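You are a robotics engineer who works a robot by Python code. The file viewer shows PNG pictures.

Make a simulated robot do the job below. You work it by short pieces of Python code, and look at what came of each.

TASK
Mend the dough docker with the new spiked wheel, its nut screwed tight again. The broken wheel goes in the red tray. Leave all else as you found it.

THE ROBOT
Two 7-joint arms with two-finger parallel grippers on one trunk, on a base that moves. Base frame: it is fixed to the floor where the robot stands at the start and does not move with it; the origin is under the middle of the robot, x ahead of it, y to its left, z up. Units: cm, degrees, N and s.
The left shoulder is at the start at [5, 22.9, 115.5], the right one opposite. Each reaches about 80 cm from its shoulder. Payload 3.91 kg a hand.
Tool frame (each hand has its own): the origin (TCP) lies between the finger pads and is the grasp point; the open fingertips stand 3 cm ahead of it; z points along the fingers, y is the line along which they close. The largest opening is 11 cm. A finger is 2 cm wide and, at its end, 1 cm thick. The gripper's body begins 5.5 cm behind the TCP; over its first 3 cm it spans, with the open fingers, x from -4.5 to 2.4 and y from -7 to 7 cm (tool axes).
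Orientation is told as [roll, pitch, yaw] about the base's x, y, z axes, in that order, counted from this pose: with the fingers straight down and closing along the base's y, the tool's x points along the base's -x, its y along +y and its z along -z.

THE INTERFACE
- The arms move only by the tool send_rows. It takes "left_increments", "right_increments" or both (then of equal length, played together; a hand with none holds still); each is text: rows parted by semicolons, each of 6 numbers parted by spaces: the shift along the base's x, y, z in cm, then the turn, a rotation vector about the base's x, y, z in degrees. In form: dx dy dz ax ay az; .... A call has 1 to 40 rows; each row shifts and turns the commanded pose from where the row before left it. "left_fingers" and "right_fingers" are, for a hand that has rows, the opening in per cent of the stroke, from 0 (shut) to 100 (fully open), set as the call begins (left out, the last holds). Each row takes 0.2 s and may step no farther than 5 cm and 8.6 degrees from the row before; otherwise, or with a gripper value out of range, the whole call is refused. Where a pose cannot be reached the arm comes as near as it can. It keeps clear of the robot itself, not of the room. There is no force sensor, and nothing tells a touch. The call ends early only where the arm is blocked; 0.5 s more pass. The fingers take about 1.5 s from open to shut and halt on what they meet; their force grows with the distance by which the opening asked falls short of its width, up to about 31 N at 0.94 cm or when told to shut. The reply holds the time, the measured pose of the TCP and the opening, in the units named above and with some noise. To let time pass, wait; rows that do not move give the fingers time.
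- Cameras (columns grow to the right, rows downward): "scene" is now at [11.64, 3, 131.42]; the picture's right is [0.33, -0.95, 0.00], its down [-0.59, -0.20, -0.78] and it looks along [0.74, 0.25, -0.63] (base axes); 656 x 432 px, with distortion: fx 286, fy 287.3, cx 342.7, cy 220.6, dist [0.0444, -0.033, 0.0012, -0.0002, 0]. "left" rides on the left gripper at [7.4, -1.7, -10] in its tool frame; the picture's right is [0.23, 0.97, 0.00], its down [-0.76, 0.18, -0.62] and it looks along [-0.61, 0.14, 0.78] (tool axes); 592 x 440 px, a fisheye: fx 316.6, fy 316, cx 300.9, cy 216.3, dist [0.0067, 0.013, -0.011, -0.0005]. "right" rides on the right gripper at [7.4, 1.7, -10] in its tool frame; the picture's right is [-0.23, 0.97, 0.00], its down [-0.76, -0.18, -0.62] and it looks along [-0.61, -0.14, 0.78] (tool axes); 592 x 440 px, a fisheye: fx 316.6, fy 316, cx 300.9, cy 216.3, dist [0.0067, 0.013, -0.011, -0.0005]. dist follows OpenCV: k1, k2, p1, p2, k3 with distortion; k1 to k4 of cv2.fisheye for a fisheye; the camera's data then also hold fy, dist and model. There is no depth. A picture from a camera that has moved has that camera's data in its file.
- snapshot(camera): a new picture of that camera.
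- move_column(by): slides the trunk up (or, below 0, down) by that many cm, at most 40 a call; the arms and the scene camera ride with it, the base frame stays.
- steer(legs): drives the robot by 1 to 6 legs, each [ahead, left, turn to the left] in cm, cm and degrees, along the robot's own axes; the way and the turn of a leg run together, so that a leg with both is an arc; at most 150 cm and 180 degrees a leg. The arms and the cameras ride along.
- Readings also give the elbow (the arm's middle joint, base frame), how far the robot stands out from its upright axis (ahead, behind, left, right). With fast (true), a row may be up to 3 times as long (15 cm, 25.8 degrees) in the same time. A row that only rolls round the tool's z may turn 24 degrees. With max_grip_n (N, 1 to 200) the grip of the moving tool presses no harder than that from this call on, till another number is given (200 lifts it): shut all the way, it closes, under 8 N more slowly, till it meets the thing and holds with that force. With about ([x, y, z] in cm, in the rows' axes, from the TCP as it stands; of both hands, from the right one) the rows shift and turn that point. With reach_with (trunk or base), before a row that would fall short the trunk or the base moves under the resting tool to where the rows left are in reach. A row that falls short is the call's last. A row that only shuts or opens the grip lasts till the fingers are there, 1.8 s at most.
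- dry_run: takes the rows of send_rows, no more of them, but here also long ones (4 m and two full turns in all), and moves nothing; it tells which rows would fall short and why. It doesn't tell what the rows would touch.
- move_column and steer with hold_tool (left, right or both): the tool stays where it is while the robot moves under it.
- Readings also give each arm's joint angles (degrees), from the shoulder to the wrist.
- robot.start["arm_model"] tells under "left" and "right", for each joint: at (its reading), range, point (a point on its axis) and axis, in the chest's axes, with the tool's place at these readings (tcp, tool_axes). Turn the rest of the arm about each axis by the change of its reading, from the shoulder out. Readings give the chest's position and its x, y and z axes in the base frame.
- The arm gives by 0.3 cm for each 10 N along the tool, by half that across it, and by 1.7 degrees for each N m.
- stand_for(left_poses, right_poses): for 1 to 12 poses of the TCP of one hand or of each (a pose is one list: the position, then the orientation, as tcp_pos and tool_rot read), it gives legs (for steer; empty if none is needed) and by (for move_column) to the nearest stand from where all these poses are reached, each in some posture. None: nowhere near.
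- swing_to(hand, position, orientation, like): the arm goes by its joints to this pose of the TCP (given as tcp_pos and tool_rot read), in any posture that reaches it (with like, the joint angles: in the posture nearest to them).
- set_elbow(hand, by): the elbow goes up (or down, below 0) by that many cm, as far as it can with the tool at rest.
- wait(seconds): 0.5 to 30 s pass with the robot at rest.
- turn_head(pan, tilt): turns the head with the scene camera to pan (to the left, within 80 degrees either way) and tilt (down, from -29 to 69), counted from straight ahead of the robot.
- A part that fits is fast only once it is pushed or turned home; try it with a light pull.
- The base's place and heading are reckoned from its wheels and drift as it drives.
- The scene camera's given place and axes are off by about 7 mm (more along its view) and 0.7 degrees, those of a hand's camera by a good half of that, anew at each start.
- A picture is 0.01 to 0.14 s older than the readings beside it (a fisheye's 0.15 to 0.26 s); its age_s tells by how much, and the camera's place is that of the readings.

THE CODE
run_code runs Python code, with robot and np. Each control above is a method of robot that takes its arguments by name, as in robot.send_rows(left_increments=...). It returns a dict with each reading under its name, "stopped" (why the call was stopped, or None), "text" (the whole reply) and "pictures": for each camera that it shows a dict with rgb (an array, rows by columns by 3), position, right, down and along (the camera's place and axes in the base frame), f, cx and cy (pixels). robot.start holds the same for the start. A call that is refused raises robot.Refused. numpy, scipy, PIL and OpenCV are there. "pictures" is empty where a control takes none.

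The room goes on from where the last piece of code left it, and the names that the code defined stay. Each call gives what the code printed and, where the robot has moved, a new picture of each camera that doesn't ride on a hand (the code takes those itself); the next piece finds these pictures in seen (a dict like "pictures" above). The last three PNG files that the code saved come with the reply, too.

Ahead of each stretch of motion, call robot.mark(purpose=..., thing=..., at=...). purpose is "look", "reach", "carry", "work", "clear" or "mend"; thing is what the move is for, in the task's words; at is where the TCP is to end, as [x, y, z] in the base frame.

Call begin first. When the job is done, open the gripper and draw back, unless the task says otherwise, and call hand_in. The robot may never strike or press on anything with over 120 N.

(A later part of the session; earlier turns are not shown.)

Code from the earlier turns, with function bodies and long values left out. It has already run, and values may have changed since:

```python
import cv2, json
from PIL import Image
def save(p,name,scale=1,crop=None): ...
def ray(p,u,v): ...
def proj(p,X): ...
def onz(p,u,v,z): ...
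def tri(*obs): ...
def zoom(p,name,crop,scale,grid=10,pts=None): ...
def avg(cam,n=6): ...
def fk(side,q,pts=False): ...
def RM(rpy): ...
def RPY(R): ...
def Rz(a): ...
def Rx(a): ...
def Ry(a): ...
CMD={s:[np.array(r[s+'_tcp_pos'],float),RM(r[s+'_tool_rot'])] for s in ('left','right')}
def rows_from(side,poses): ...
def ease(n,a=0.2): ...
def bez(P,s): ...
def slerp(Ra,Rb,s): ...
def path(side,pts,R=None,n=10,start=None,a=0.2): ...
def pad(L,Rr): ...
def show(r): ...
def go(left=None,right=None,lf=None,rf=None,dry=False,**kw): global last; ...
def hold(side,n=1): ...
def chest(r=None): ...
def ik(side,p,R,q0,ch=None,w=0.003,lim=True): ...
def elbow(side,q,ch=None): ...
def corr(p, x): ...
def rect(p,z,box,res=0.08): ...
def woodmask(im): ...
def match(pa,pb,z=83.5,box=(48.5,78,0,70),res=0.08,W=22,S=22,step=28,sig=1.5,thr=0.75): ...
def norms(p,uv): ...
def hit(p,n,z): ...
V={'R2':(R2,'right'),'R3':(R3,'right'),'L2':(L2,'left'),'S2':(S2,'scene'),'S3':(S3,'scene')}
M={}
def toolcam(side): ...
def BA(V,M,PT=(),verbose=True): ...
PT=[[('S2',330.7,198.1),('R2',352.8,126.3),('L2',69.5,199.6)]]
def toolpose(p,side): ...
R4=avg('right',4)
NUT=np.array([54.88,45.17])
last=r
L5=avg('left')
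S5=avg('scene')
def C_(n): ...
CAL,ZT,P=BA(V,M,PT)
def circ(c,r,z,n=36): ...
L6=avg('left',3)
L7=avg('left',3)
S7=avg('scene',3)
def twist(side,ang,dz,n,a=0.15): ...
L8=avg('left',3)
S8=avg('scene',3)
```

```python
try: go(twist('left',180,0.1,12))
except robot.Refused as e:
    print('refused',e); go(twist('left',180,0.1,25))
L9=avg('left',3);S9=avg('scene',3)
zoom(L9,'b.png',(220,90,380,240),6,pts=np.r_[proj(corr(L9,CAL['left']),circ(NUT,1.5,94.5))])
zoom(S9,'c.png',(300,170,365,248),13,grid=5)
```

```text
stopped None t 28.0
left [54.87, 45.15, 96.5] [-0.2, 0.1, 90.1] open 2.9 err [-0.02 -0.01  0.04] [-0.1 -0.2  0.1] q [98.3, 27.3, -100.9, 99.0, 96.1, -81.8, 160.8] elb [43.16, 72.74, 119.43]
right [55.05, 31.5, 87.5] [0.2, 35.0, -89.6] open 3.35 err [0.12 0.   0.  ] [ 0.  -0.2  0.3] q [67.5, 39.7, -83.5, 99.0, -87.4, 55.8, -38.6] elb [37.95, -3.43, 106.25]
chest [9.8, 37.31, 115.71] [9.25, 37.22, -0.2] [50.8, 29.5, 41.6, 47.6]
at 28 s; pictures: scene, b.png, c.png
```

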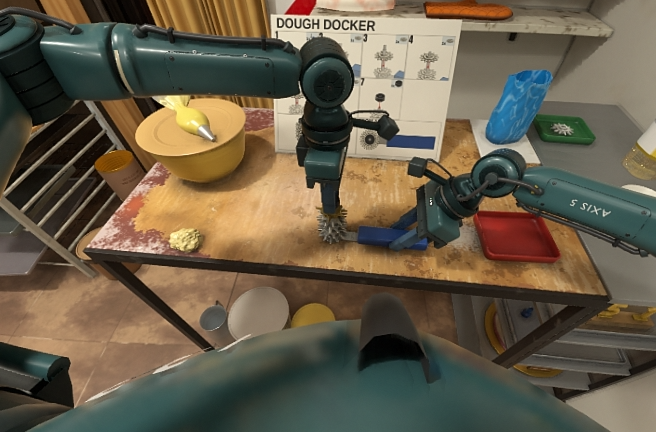

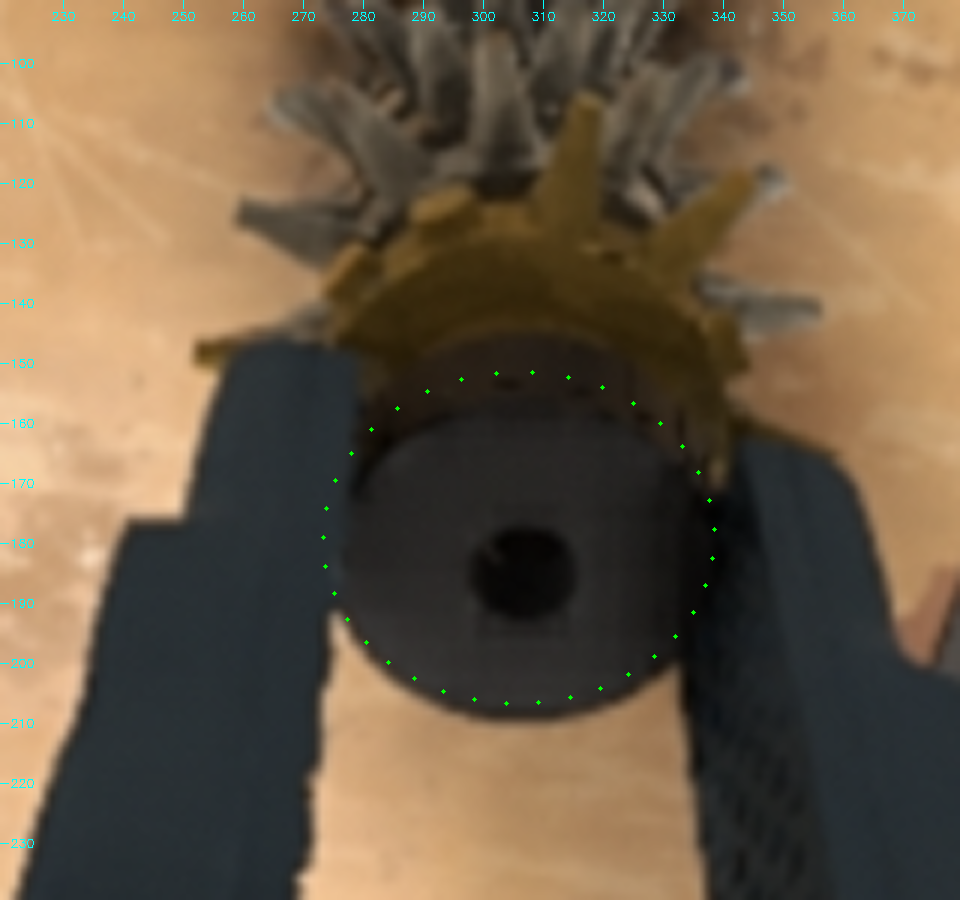

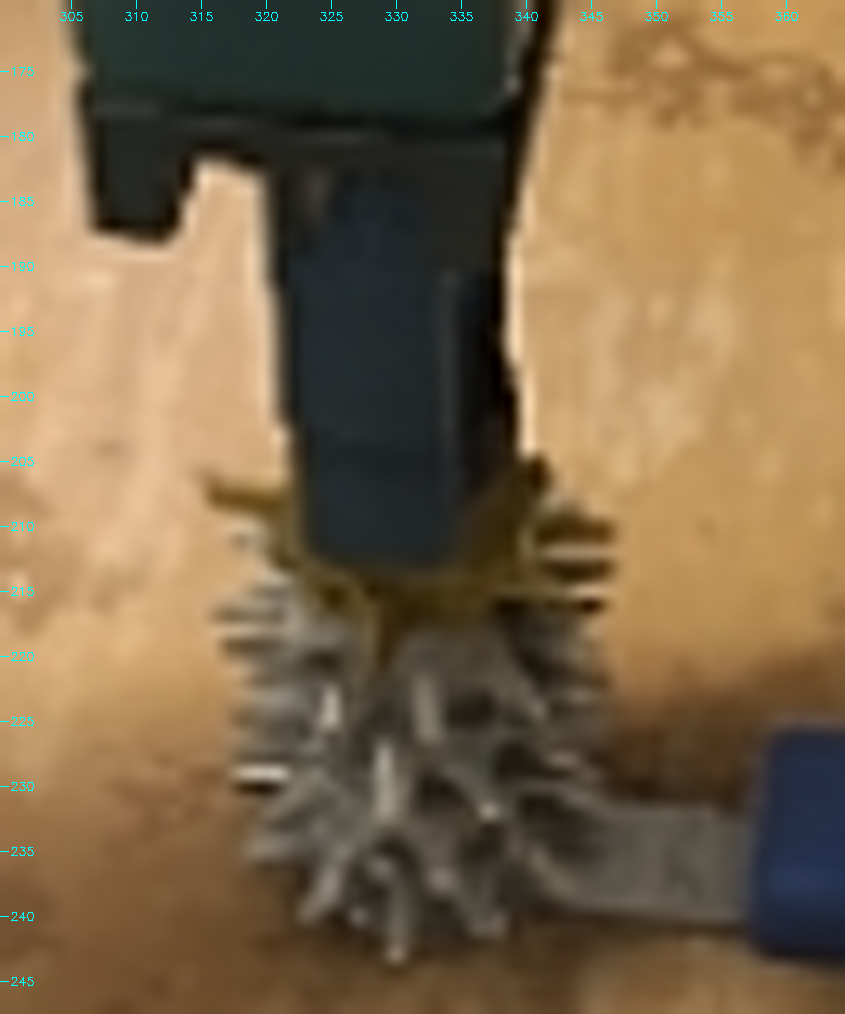

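```python
go(twist('left',0,0.45,2))
L10=avg('left',3);S10=avg('scene',3)
zoom(L10,'b.png',(220,90,380,240),6,pts=np.r_[proj(corr(L10,CAL['left']),circ(NUT,1.5,94.5))])
zoom(S10,'c.png',(300,170,365,248),13,grid=5)
```

```text
stopped None t 28.7
left [54.78, 45.2, 96.67] [-0.3, -0.2, 90.0] open 2.9 err [-0.11  0.04 -0.24] [ 0.2 -0.3 -0. ] q [98.6, 27.2, -100.8, 99.1, 96.2, -82.2, 160.9] elb [42.86, 72.74, 119.44]
right [54.97, 31.58, 87.52] [0.3, 35.3, -89.5] open 3.35 err [0.04 0.08 0.02] [ 0.3 -0.2  0.3] q [67.5, 39.8, -83.2, 99.1, -87.1, 55.7, -38.9] elb [37.9, -3.96, 105.83]
chest [9.8, 37.32, 115.71] [9.25, 37.22, -0.2] [50.8, 29.5, 41.5, 47.6]
at 29 s; pictures: scene, b.png, c.png
```

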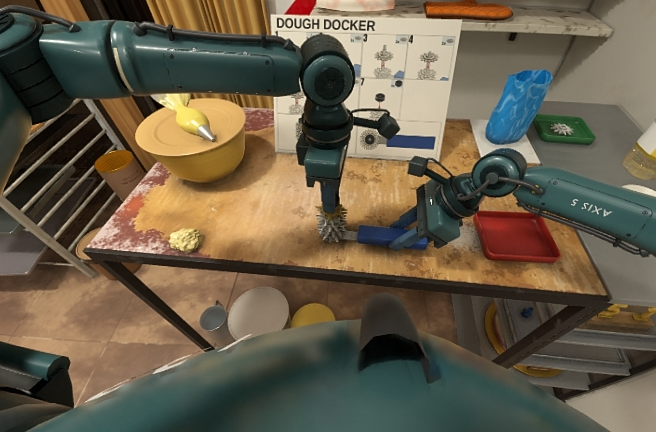

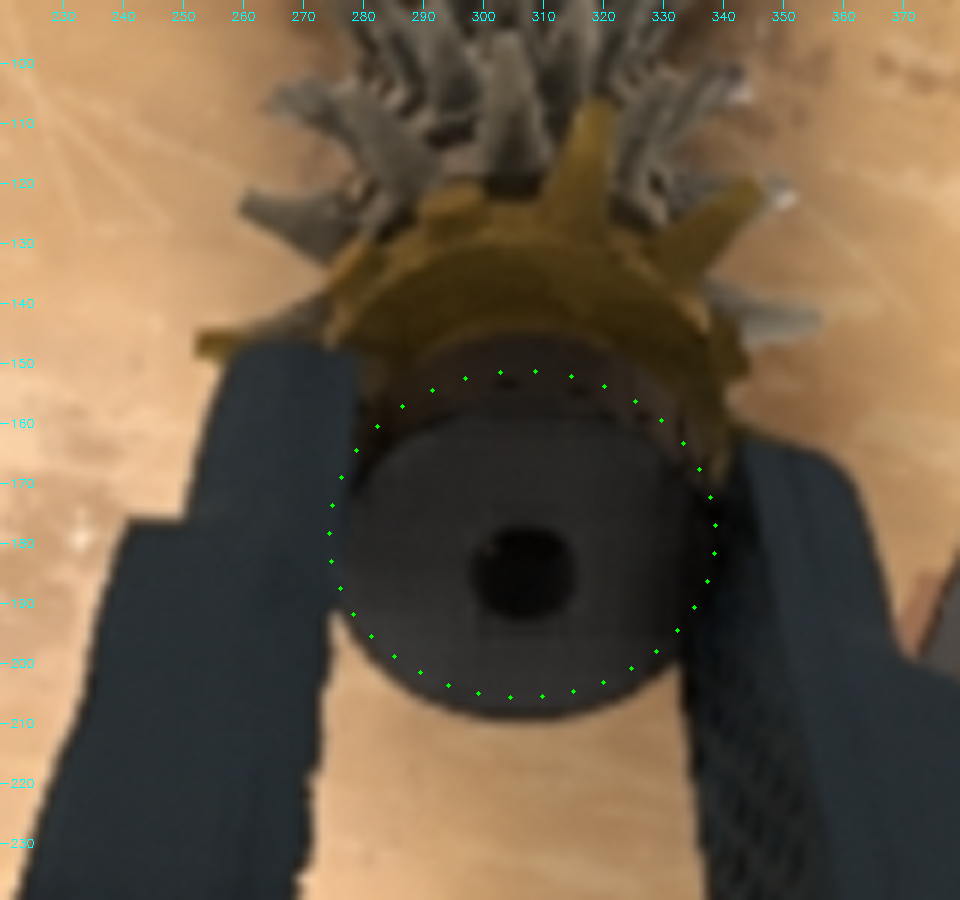

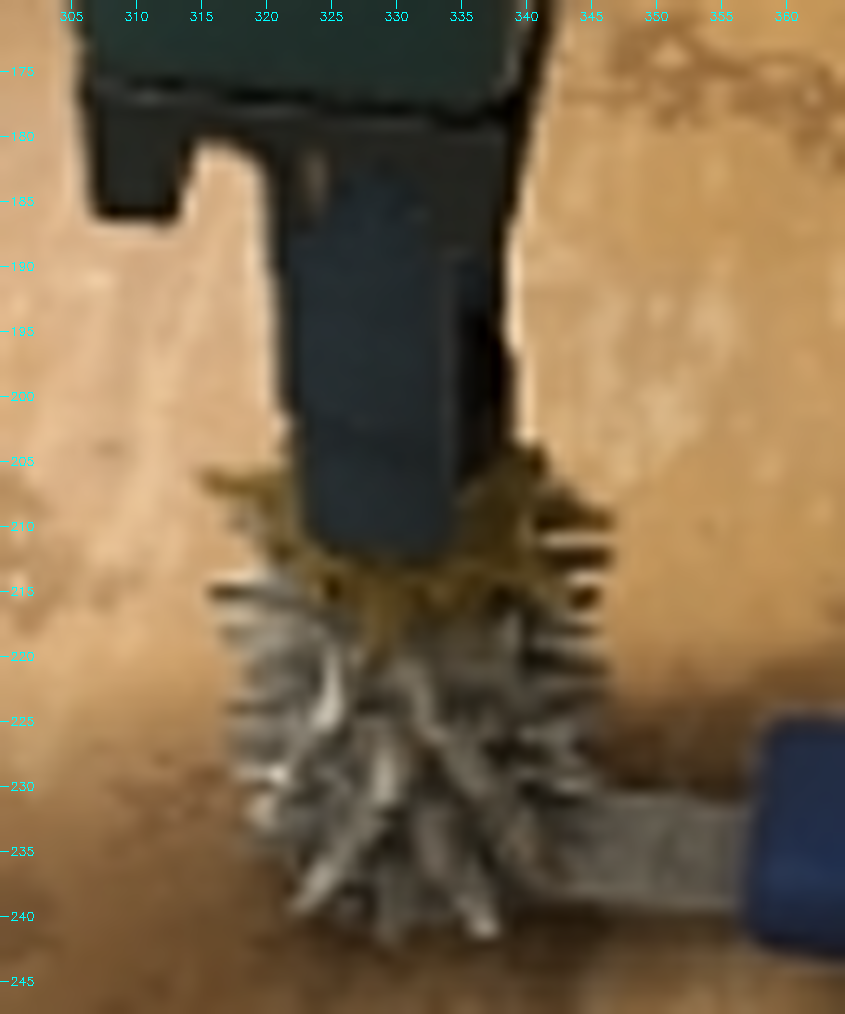

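```python
go(twist('left',0,-0.42,2))
go(hold('left'),lf=40)
go(twist('left',-320,0,17))
go(hold('left'),lf=0)
La=avg('left',2)
go(twist('left',320,0.5,18))
L11=avg('left',3);S11=avg('scene',3)
zoom(La,'a.png',(220,90,380,240),6)
zoom(L11,'b.png',(220,90,380,240),6)
zoom(S11,'c.png',(300,170,365,248),13,grid=5)
```

```text
stopped None t 29.4
left [54.94, 45.1, 96.52] [0.0, 0.1, 89.9] open 2.9 err [ 0.05 -0.06  0.03] [-0.1  0.  -0.1] q [98.2, 27.2, -100.8, 98.9, 96.1, -81.9, 160.6] elb [43.06, 72.6, 119.48]
right [55.0, 31.46, 87.44] [0.2, 35.0, -89.7] open 3.35 err [ 0.07 -0.04 -0.06] [ 0.  -0.2  0.2] q [67.5, 39.8, -83.4, 99.0, -87.3, 55.7, -38.7] elb [37.9, -3.96, 105.83]
chest [9.8, 37.32, 115.71] [9.25, 37.22, -0.2] [50.8, 29.5, 41.5, 47.6]
stopped None t 29.9
left [54.96, 45.1, 96.52] [0.0, 0.1, 89.9] open 4.39 err [ 0.07 -0.06  0.03] [-0.1  0.  -0.1] q [98.2, 27.2, -100.8, 98.9, 96.1, -81.8, 160.5] elb [43.06, 72.6, 119.48]
right [55.02, 31.51, 87.45] [0.0, 34.9, -89.9] open 3.35 err [ 0.09  0.01 -0.05] [-0.1 -0.   0.1] q [67.6, 39.7, -83.5, 99.0, -87.4, 55.9, -38.3] elb [37.88, -4.05, 106.35]
chest [9.8, 37.31, 115.71] [9.25, 37.22, -0.2] [50.8, 29.5, 41.5, 47.6]
stopped None t 33.7
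left [54.91, 45.1, 96.51] [0.0, 0.0, 129.7] open 4.39 err [ 0.02 -0.06  0.02] [ 0.   0.  -0.3] q [92.1, 27.7, -93.3, 98.7, 91.6, -87.6, -159.2] elb [43.22, 72.88, 116.82]
right [54.96, 31.47, 87.43] [0.0, 34.9, -89.9] open 3.35 err [ 0.03 -0.03 -0.07] [-0.1 -0.   0.1] q [67.5, 39.7, -83.5, 99.0, -87.5, 55.8, -38.3] elb [37.96, -3.92, 106.34]
chest [9.85, 37.33, 115.73] [9.25, 37.22, -0.2] [53.7, 29.5, 41.4, 47.6]
stopped None t 34.4
left [54.95, 45.15, 96.5] [-0.1, -0.2, 130.0] open 2.84 err [ 0.06 -0.01  0.01] [ 0.2  0.1 -0. ] q [92.1, 27.7, -93.3, 98.7, 91.5, -87.7, -159.0] elb [43.22, 72.88, 116.82]
right [54.95, 31.43, 87.43] [0.2, 34.8, -89.6] open 3.35 err [ 0.02 -0.07 -0.07] [-0.2 -0.2  0.3] q [67.5, 39.7, -83.5, 99.0, -87.4, 55.8, -38.6] elb [37.96, -3.92, 106.34]
chest [9.85, 37.33, 115.73] [9.25, 37.22, -0.2] [53.7, 29.5, 41.4, 47.6]
stopped None t 38.4
left [54.85, 45.19, 96.84] [-0.2, -0.2, 90.0] open 2.84 err [-0.04  0.03 -0.15] [ 0.2 -0.2 -0. ] q [99.4, 27.1, -100.9, 98.8, 97.1, -82.4, 160.6] elb [42.94, 72.22, 119.41]
right [55.01, 31.5, 87.52] [0.1, 35.4, -89.8] open 3.35 err [0.08 0.   0.02] [ 0.4 -0.1  0.1] q [67.8, 40.0, -83.0, 99.3, -86.7, 56.0, -38.6] elb [37.89, -4.13, 105.87]
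chest [9.88, 37.21, 115.24] [9.25, 37.22, -0.2] [50.9, 29.5, 41.5, 47.7]
at 38 s; pictures: scene, a.png, b.png, c.png
```

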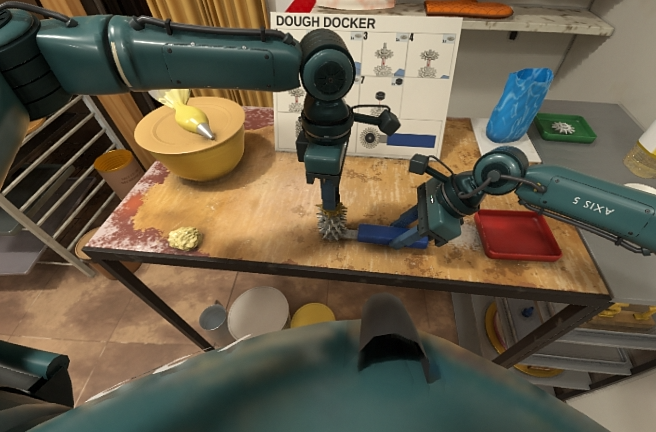

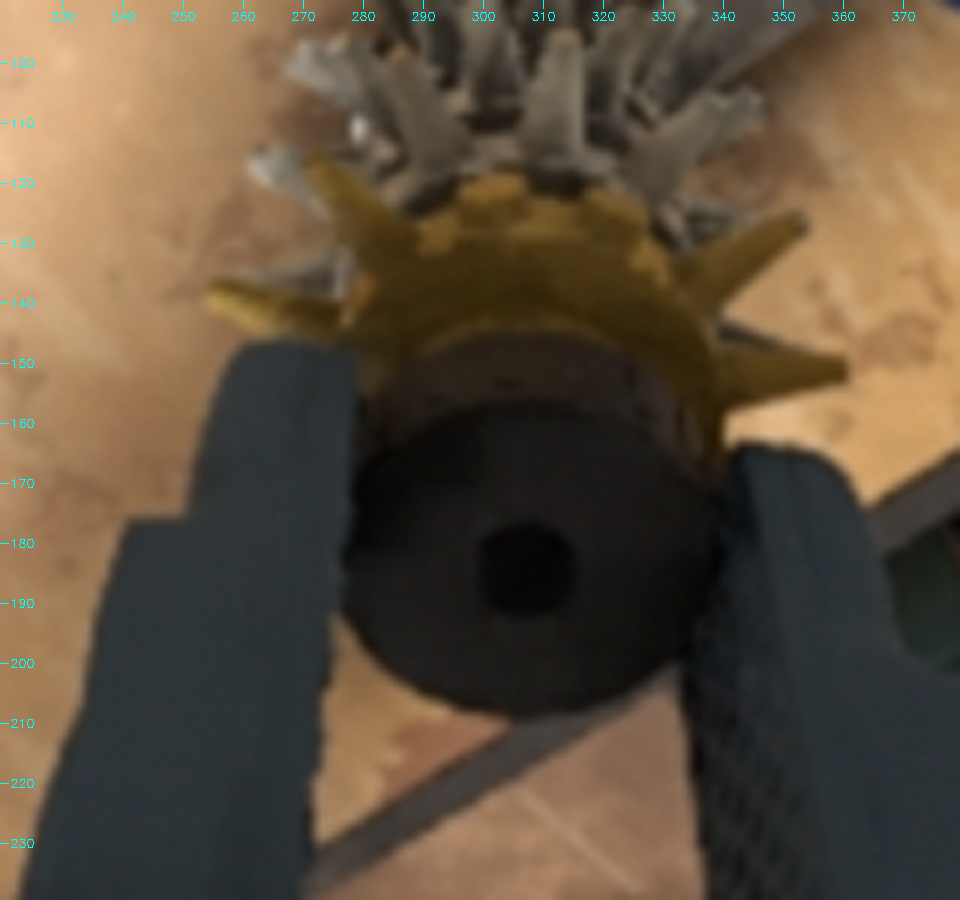

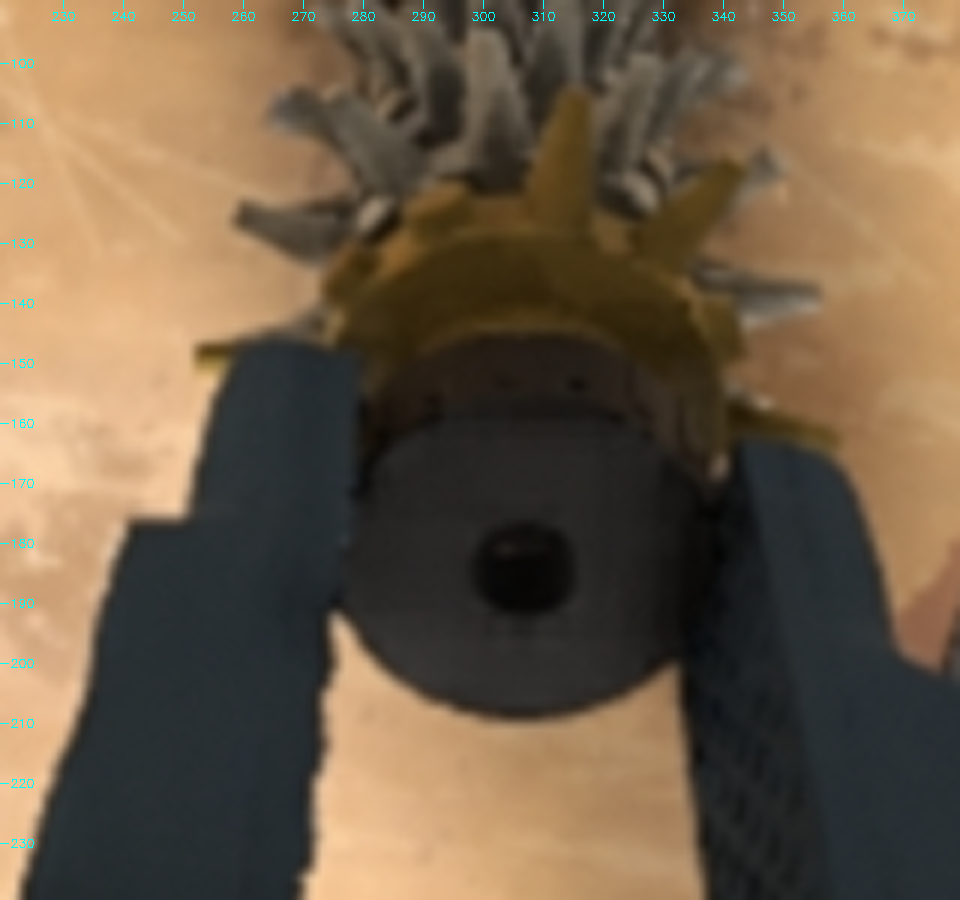

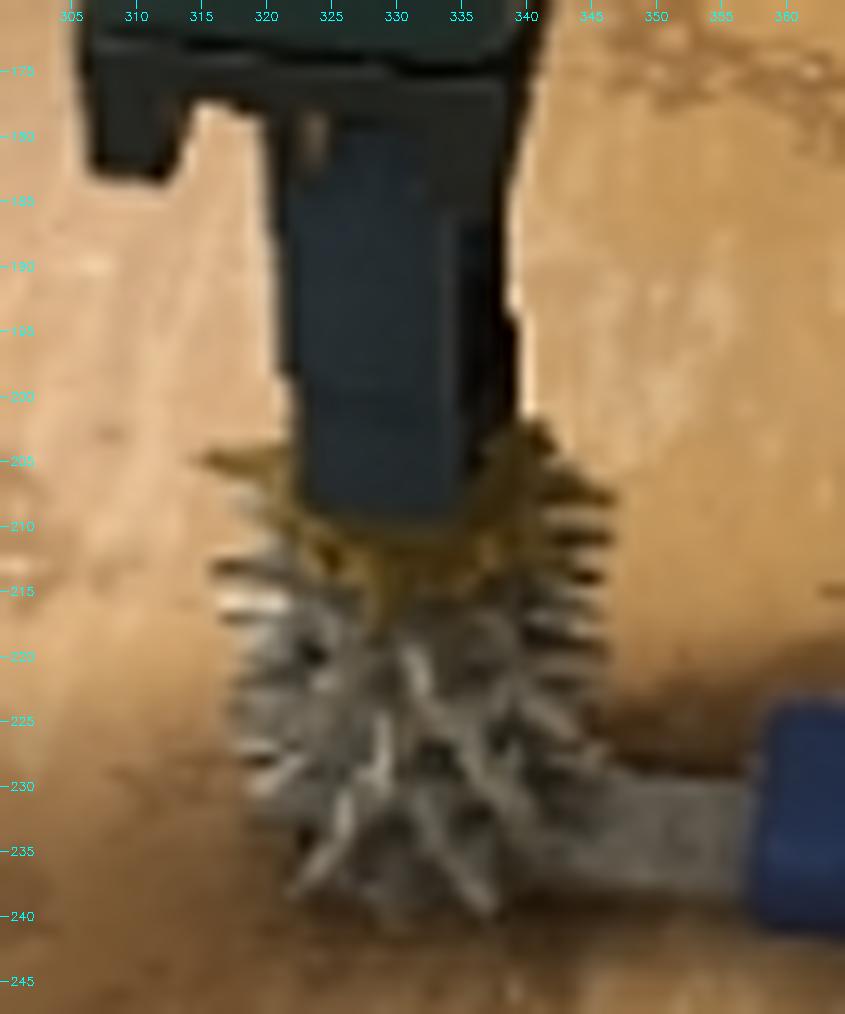

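```python
def shift(pa,pb,box=(275,100,345,135)):
    x0,y0,x1,y1=box
    def g(p):
        I=p['rgb'].astype(np.float32);return cv2.GaussianBlur((I[...,0]-I[...,2])/(I.sum(2)+10),(0,0),0.8)
    a,b=g(pa),g(pb);S=15
    cc=cv2.matchTemplate(b[y0-S:y1+S,x0-S:x1+S],a[y0:y1,x0:x1],cv2.TM_CCOEFF_NORMED);k,l=np.unravel_index(cc.argmax(),cc.shape)
    dk=.5*(cc[k-1,l]-cc[k+1,l])/(cc[k-1,l]-2*cc[k,l]+cc[k+1,l]) if 0<k<2*S else 0
    return l-S,round(k+dk-S,2),round(float(cc.max()),2)
print(shift(L9,L10),shift(L9,L11),shift(L7,La))
go(twist('left',0,-0.4,2))
go(hold('left'),lf=40)
go(twist('left',-320,0,17))
go(hold('left'),lf=0)
Lb=avg('left',2)
go(twist('left',320,0.45,18))
L12=avg('left',3);S12=avg('scene',3)
print(shift(L9,L12),shift(L7,Lb))
zoom(L12,'b.png',(220,90,380,240),6)
```

```text
(np.int64(1), np.float64(0.09), 0.97) (np.int64(-2), np.float64(-0.8), 0.97) (np.int64(-1), np.float64(-1.02), 0.96)
stopped None t 39.0
left [55.01, 45.19, 96.48] [-0.2, 0.1, 89.9] open 2.84 err [ 0.12  0.03 -0.11] [-0.1 -0.2 -0.1] q [99.1, 27.2, -100.9, 98.8, 96.9, -82.1, 160.4] elb [43.02, 72.35, 119.39]
right [55.04, 31.46, 87.34] [0.1, 35.1, -89.9] open 3.35 err [ 0.11 -0.04 -0.16] [ 0.1 -0.1  0. ] q [67.8, 40.0, -83.2, 99.3, -87.0, 56.1, -38.3] elb [38.11, -3.76, 105.99]
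chest [9.88, 37.22, 115.24] [9.25, 37.22, -0.2] [50.8, 29.5, 41.5, 47.7]
stopped None t 39.8
left [55.02, 45.19, 96.46] [-0.1, 0.1, 89.9] open 4.36 err [ 0.13  0.03 -0.13] [-0.1 -0.1 -0.1] q [99.0, 27.2, -100.9, 98.8, 96.9, -82.1, 160.4] elb [42.97, 72.65, 119.41]
right [55.2, 31.59, 87.39] [0.0, 34.7, -89.9] open 3.35 err [ 0.27  0.09 -0.11] [-0.3 -0.   0.1] q [68.0, 39.8, -83.3, 99.3, -87.3, 56.2, -37.9] elb [38.23, -4.11, 106.04]
chest [9.88, 37.21, 115.24] [9.25, 37.22, -0.2] [50.9, 29.5, 41.5, 47.6]
stopped None t 43.6
left [54.91, 45.03, 96.53] [0.1, -0.1, 129.6] open 4.36 err [ 0.02 -0.13 -0.06] [ 0.   0.1 -0.4] q [92.8, 27.7, -93.9, 98.6, 92.2, -87.1, -159.5] elb [43.41, 72.83, 116.83]
right [55.19, 31.59, 87.38] [0.0, 34.7, -89.9] open 3.35 err [ 0.26  0.09 -0.12] [-0.3 -0.   0.1] q [67.6, 39.7, -83.5, 99.0, -87.4, 55.9, -38.2] elb [37.89, -3.9, 106.16]
chest [9.65, 37.34, 115.63] [9.25, 37.22, -0.2] [53.7, 29.5, 41.4, 47.6]
stopped None t 44.3
left [54.9, 45.06, 96.52] [0.0, 0.0, 129.9] open 2.8 err [ 0.01 -0.1  -0.07] [ 0.   0.  -0.1] q [92.8, 27.7, -93.9, 98.6, 92.1, -87.2, -159.2] elb [43.41, 72.83, 116.83]
right [55.18, 31.54, 87.37] [0.1, 34.9, -89.8] open 3.35 err [ 0.25  0.04 -0.13] [-0.1 -0.1  0.1] q [67.6, 39.8, -83.4, 99.1, -87.4, 55.9, -38.5] elb [38.24, -4.2, 106.38]
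chest [9.65, 37.35, 115.63] [9.25, 37.22, -0.2] [53.7, 29.5, 41.4, 47.6]
stopped None t 48.3
left [54.87, 45.14, 96.92] [-0.2, 0.0, 90.0] open 2.8 err [-0.02 -0.02 -0.12] [-0.  -0.2  0. ] q [99.8, 27.1, -101.5, 98.9, 97.4, -81.7, 160.6] elb [43.06, 72.26, 119.91]
right [55.01, 31.55, 87.56] [0.1, 35.3, -89.8] open 3.35 err [0.08 0.05 0.06] [ 0.3 -0.1  0.1] q [67.6, 40.0, -83.0, 99.2, -86.8, 55.8, -38.8] elb [38.2, -4.07, 106.17]
chest [9.91, 37.23, 115.42] [9.25, 37.22, -0.2] [50.9, 29.5, 41.5, 47.7]
(np.int64(-2), np.float64(-0.92), 0.97) (np.int64(-1), np.float64(-1.11), 0.96)
at 48 s; pictures: scene, b.png
```

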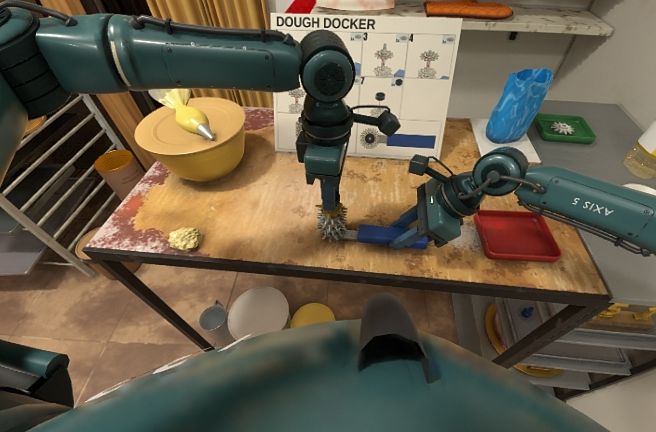

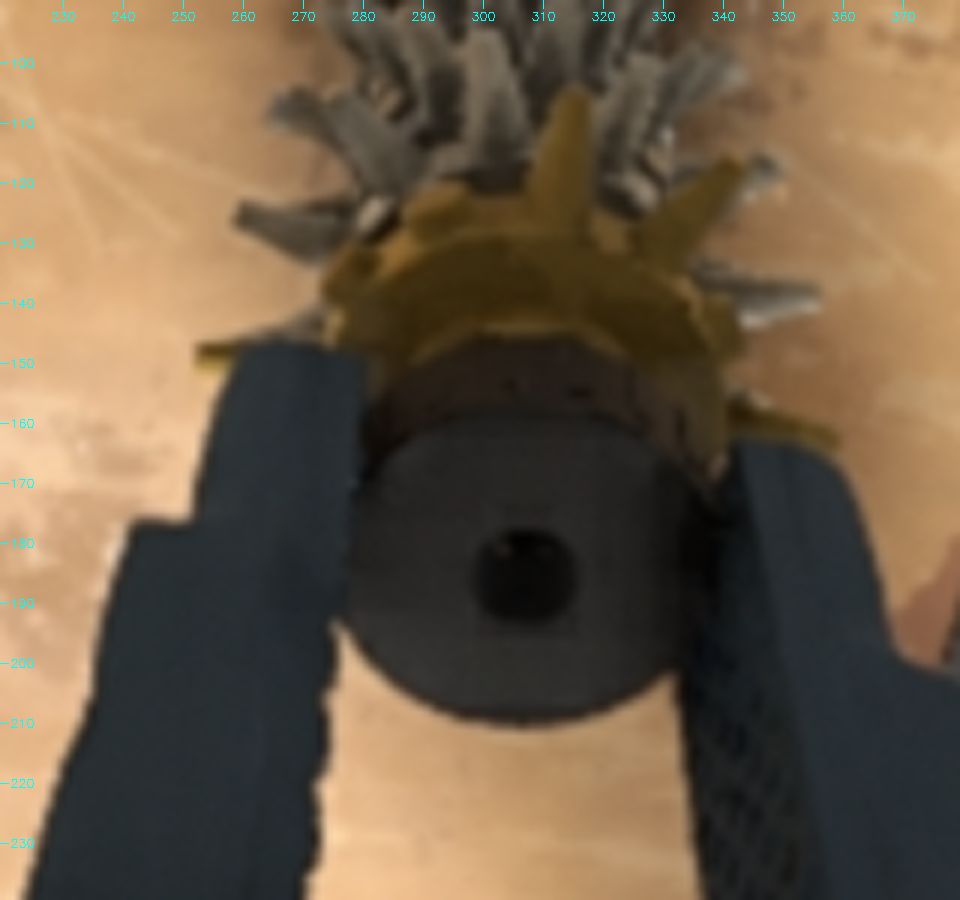

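```python
def stroke_off(down=-0.33,up=0.45):
    import io,contextlib
    with contextlib.redirect_stdout(io.StringIO()):
        for a in (lambda:go(twist('left',0,down,1)),lambda:go(hold('left'),lf=40),lambda:go(twist('left',-320,0,17)),lambda:go(hold('left'),lf=0)):
            r=a()
            assert not r['stopped'],r['text']
    print('regrip',r['left_tcp_pos'],r['left_opening'])
    go(twist('left',320,up,18))
stroke_off()
L13=avg('left',3);print(shift(L9,L13))
zoom(L13,'b.png',(220,90,380,240),6)
```

```text
regrip [54.96, 45.11, 96.74] 2.75
stopped None t 58.2
left [55.01, 45.09, 96.96] [0.1, -0.1, 90.1] open 2.74 err [ 0.12 -0.07 -0.2 ] [0.1 0.1 0.1] q [99.4, 26.9, -101.3, 98.5, 97.2, -82.0, 160.5] elb [42.95, 72.49, 119.84]
right [55.0, 31.53, 87.45] [-0.2, 35.5, -90.0] open 3.35 err [ 0.07  0.03 -0.05] [0.5 0.2 0.1] q [67.3, 39.8, -83.2, 98.9, -86.7, 55.7, -38.9] elb [38.0, -3.92, 106.41]
chest [9.76, 37.38, 115.6] [9.25, 37.23, -0.2] [50.9, 29.5, 41.4, 47.6]
(np.int64(0), np.float64(-1.61), 0.96)
at 58 s; pictures: scene, b.png
```

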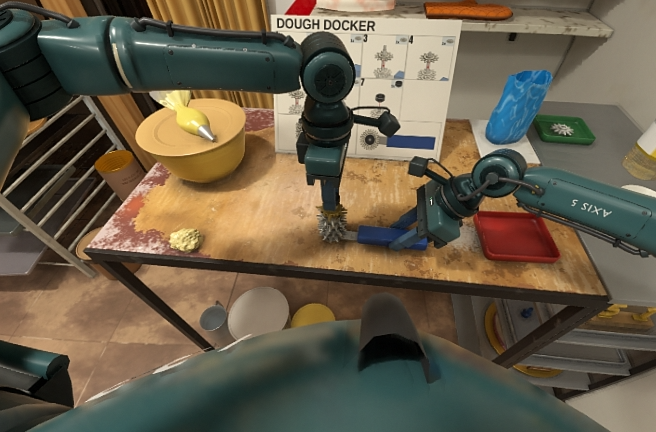

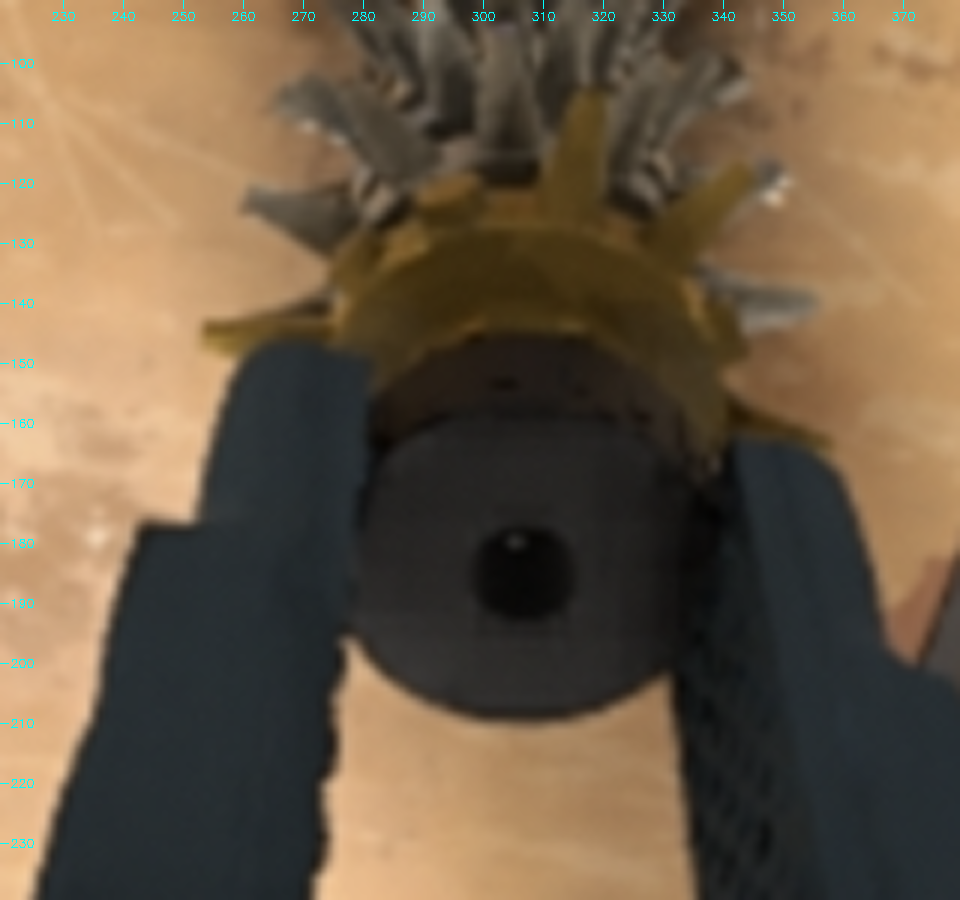

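```python
R13=avg('right',3);S13=avg('scene',4)
def zz(p,crop,scale):
    x0,y0,x1,y1=crop;return cv2.resize(p['rgb'][y0:y1,x0:x1],None,fx=scale,fy=scale,interpolation=cv2.INTER_CUBIC)
Image.fromarray(np.hstack([zz(p,(210,0,380,220),3) for p in (R4,R13)])).save('a.png')
def br(im,g=0.55): return (255*(im/255.)**g).astype(np.uint8)
Image.fromarray(br(np.vstack([np.hstack([zz(p,(265,110,350,215),4) for p in row]) for row in ((L7,La,Lb,L8),(L9,L11,L12,L13))]))).save('b.png')
Image.fromarray(np.hstack([zz(p,(305,180,365,250),8) for p in (S9,S13)])).save('c.png')
for p in (L7,La,Lb,L9,L11,L12,L13): print(toolpose(p,'left')[0].round(2))
```

```text
[54.86 45.23 96.32]
[54.83 45.12 96.55]
[54.8  45.15 96.55]
[54.82 45.21 96.53]
[54.9  45.17 96.95]
[54.9  45.17 97.02]
[54.95 45.19 97.09]
at 58 s; pictures: a.png, b.png, c.png
```

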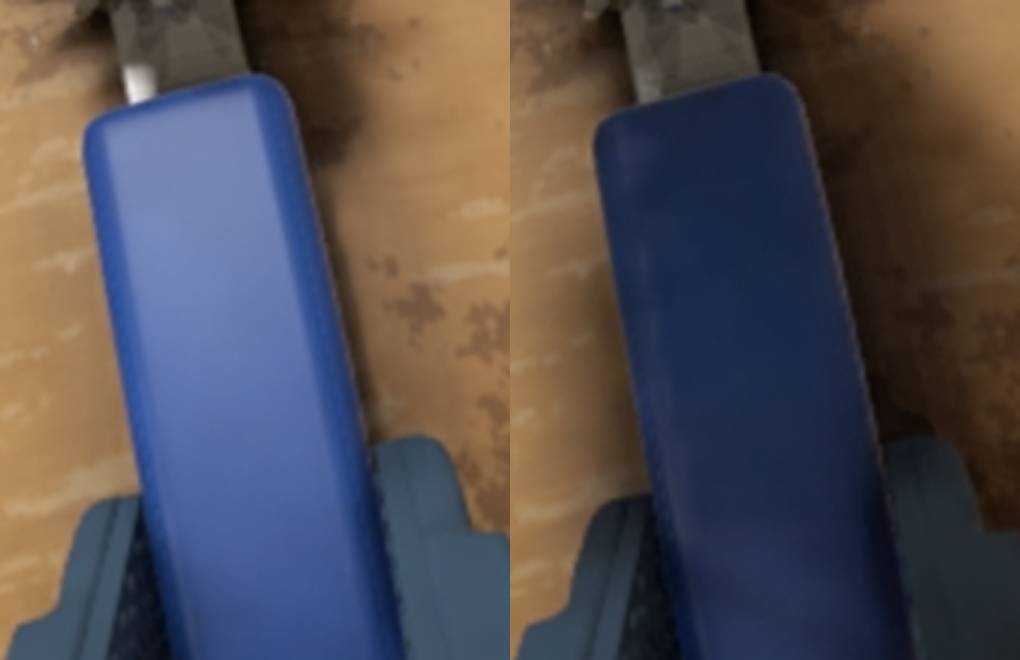

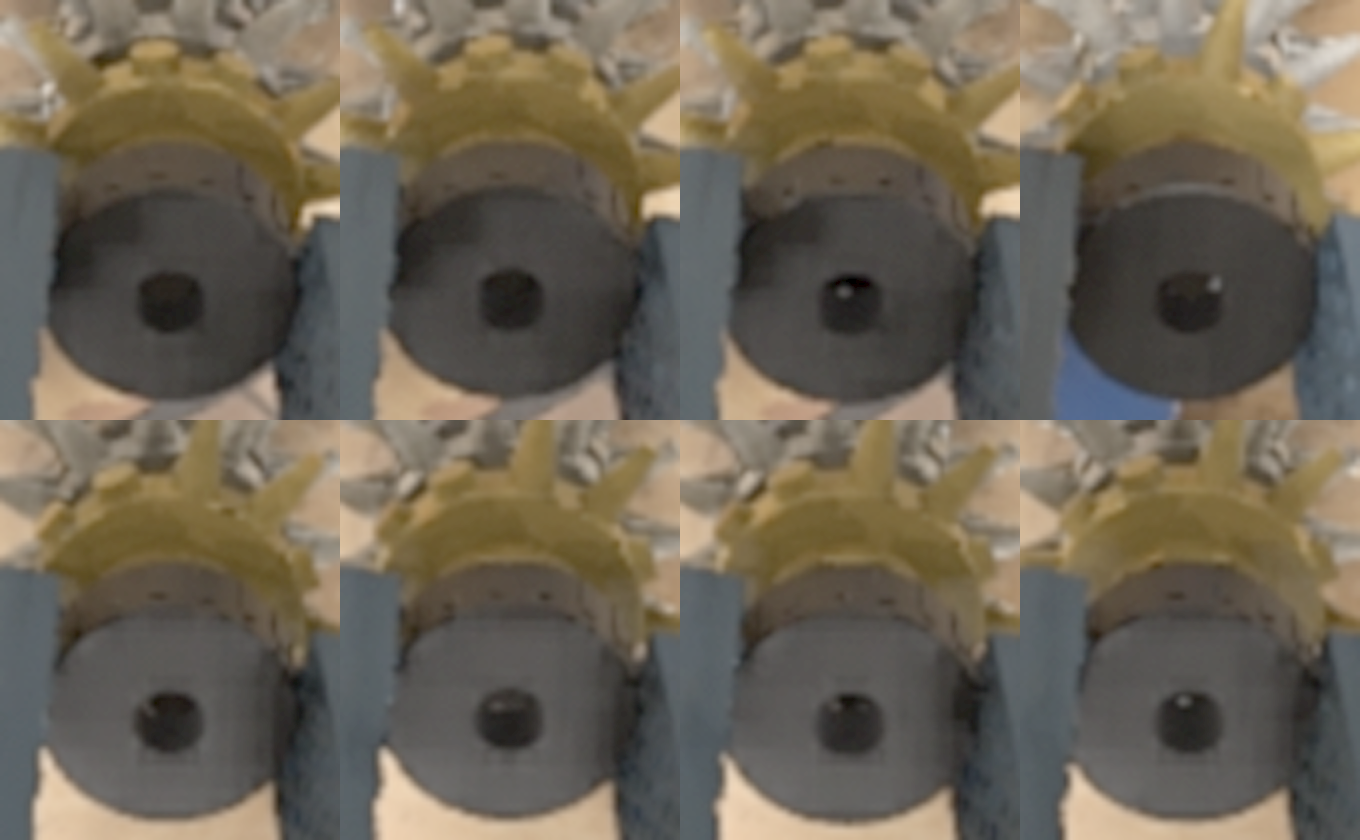

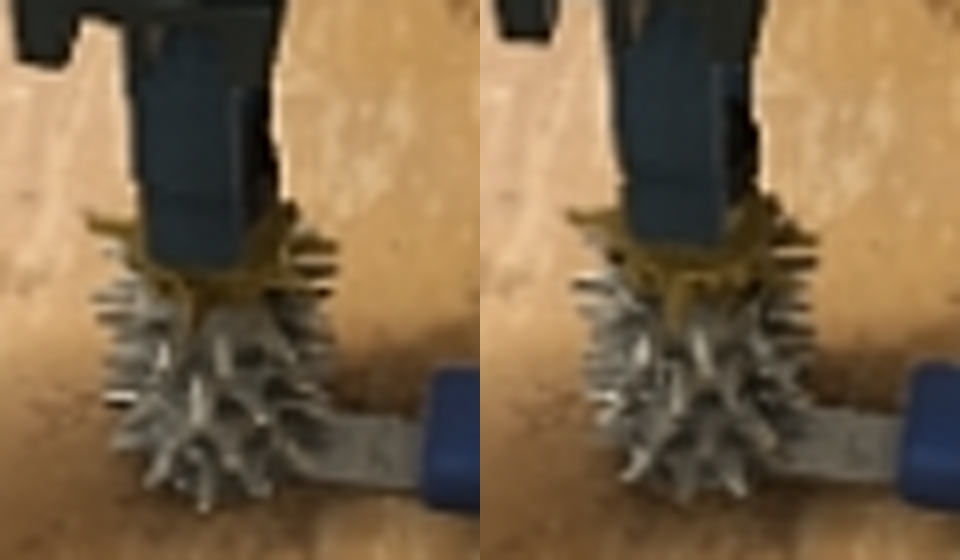

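```python
prev=shift(L9,L13)[1];nstroke=4
for k in range(3):
    stroke_off(-0.34,0.45);nstroke+=1
    Lk=avg('left',3);s=shift(L9,Lk);print('stroke',nstroke,s)
    tilt=last['right_tool_rot'][1]
    if s[1]<prev-1.8 or s[2]<0.8 or tilt<35.15: break
    prev=s[1]
zoom(Lk,'b.png',(220,90,380,240),6)
```

```text
regrip [54.75, 45.13, 96.88] 2.69
stopped None t 67.8
left [54.94, 45.1, 97.25] [-0.3, 0.0, 90.1] open 2.69 err [ 0.05 -0.06 -0.02] [ 0.  -0.3  0.1] q [100.3, 27.1, -101.5, 98.9, 97.9, -81.9, 160.5] elb [42.9, 72.57, 120.06]
right [55.08, 31.59, 87.4] [0.1, 34.8, -89.9] open 3.35 err [ 0.15  0.09 -0.1 ] [-0.2 -0.1  0. ] q [67.9, 39.8, -83.4, 99.2, -87.3, 56.1, -38.0] elb [37.93, -4.22, 106.29]
chest [9.78, 37.32, 115.42] [9.25, 37.22, -0.2] [50.8, 29.5, 41.5, 47.6]
stroke 5 (np.int64(-1), np.float64(-4.55), 0.96)
at 68 s; pictures: scene, b.png
```

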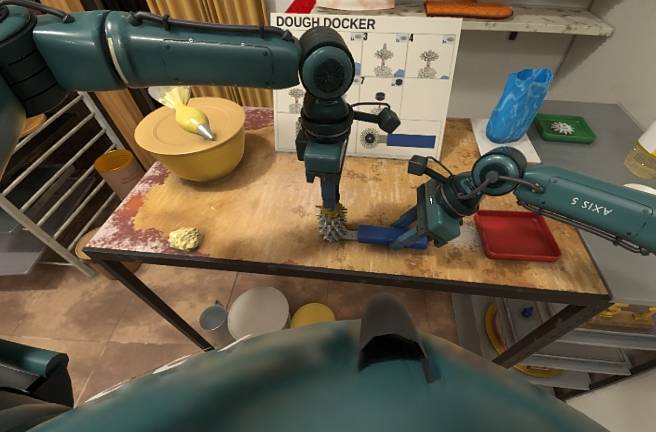

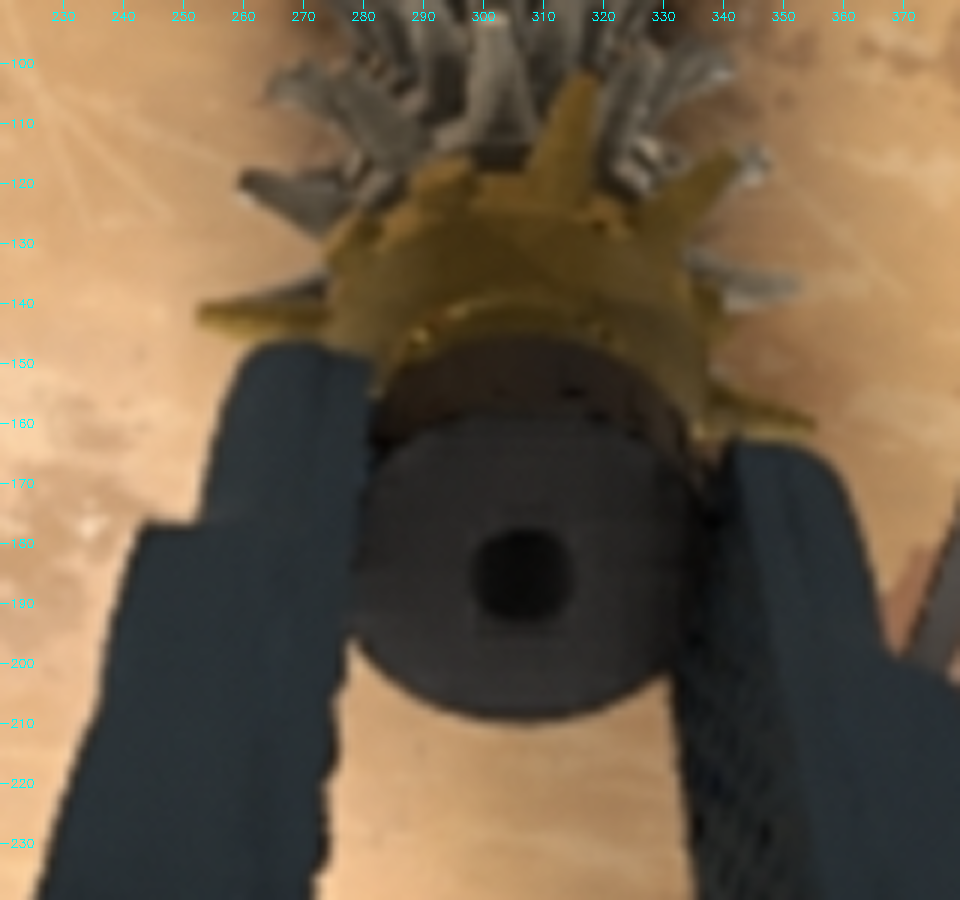

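```python
robot.mark(purpose='carry',thing='the nut, off the axle',at=[54.89,45.16,102.3])
go(path('left',[CMD['left'][0]+[0,0,5]],n=6))
L14=avg('left');S14=avg('scene');R14=avg('right',3)
zoom(L14,'a.png',(230,40,380,220),6)
zoom(S14,'b.png',(305,160,360,248),12,grid=5)
```

```text
stopped None t 69.4
left [54.88, 45.14, 102.26] [-0.2, 0.0, 90.0] open 2.69 err [-0.01 -0.02 -0.01] [-0.  -0.2  0. ] q [104.7, 27.2, -98.5, 98.1, 102.7, -86.5, 159.6] elb [42.61, 72.52, 122.57]
right [55.08, 31.59, 87.4] [0.1, 34.8, -89.9] open 3.35 err [ 0.15  0.09 -0.1 ] [-0.2 -0.1  0. ] q [67.7, 39.7, -83.5, 99.1, -87.5, 55.9, -38.2] elb [37.97, -3.75, 106.33]
chest [9.81, 37.33, 115.56] [9.25, 37.22, -0.2] [50.8, 29.5, 41.5, 47.6]
at 69 s; pictures: scene, a.png, b.png
```

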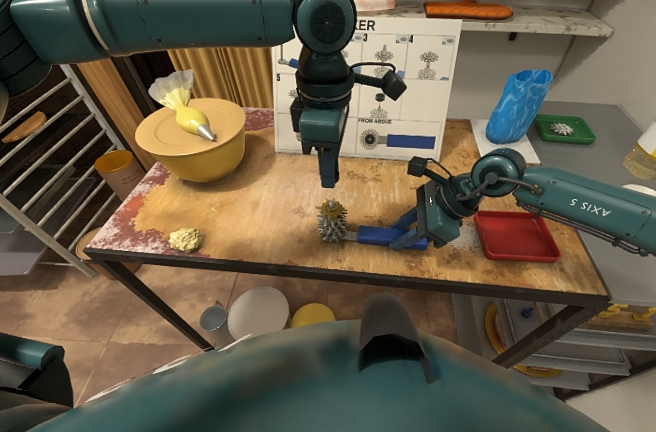

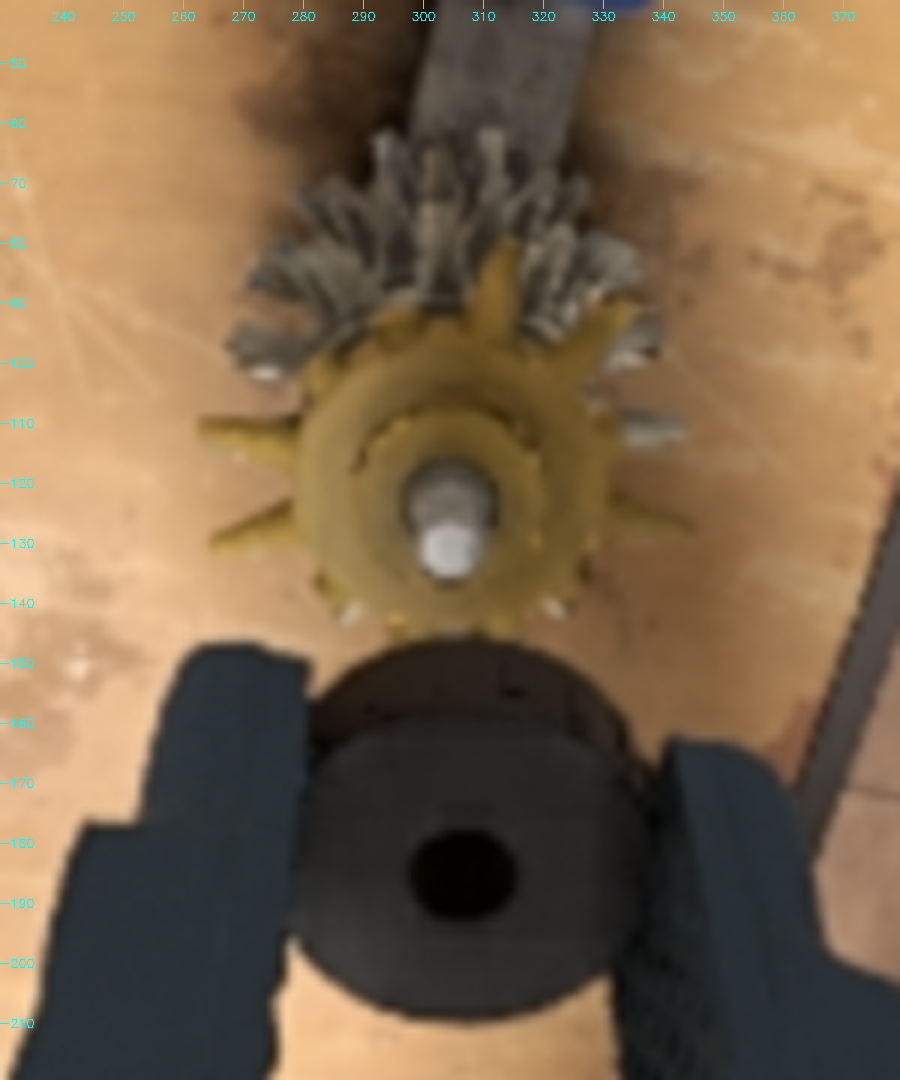

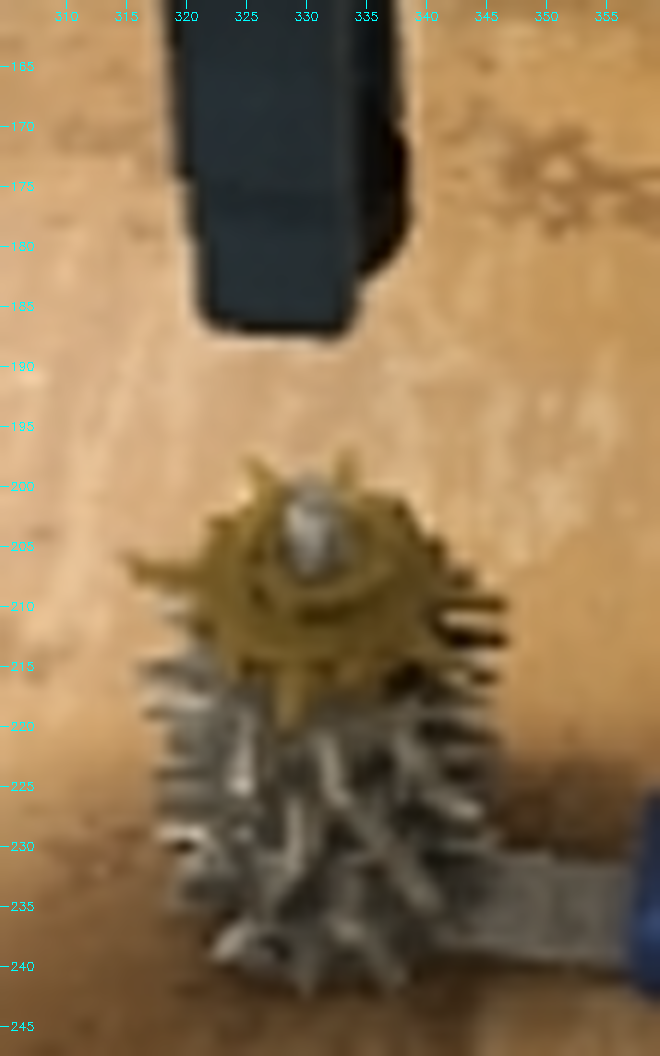

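```python
def cL(p): return corr(p,CAL['left'])
def cR(p): return corr(p,CAL['right'])
def cS(p): return corr(p,CAL['scene'])
a,b=cL(L14),cS(S14)
print('tip',tri((a,304.3,131),(b,330.3,200.8)))
print('hub',tri((a,304.3,121.5),(b,330.6,205)))
for x,y in (((344.5,127),(328.3,220.5)),((262.5,110.5),(333.3,197.3)),((264.5,130),(325.3,197.7)),((313.5,79.5),(346.5,212.5))): print('spike',tri((a,*x),(b,*y)))
for uv in [(344.5,127),(335,90.5),(313.5,79.5),(262.5,110.5),(264.5,130),(295,92),(281,100.5),(333,109),(327,137),(283,137)]:
    X=onz(a,*uv,92.35)[:2]-NUT;print(uv,np.degrees(np.arctan2(X[1],X[0])).round(0),np.linalg.norm(X).round(2))
zoom(L14,'a.png',(0,0,592,440),2,grid=50);zoom(L8,'b.png',(0,0,592,440),2,grid=50);zoom(R14,'c.png',(0,0,300,440),3,grid=20)
```

```text
tip (array([54.82834355, 45.23672092, 94.00455151]), [0.0, 0.0])
hub (array([54.87921796, 45.14959448, 92.82688393]), [0.09, 0.09])
spike (array([51.9722379 , 45.14166935, 91.98390843]), [0.04, 0.04])
spike (array([57.75190063, 45.22397025, 91.93942582]), [0.01, 0.01])
spike (array([57.36412925, 46.65070079, 92.00210188]), [0.05, 0.05])
spike (array([54.84063948, 42.39325439, 91.3621716 ]), [0.05, 0.05])
(344.5, 127) -176.0 2.83
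(335, 90.5) -120.0 2.96
(313.5, 79.5) -89.0 2.95
(262.5, 110.5) -2.0 2.85
(264.5, 130) 27.0 2.78
(295, 92) -61.0 2.1
(281, 100.5) -31.0 2.07
(333, 109) -143.0 2.13
(327, 137) 156.0 2.04
(283, 137) 54.0 1.89
at 69 s; pictures: a.png, b.png, c.png
```

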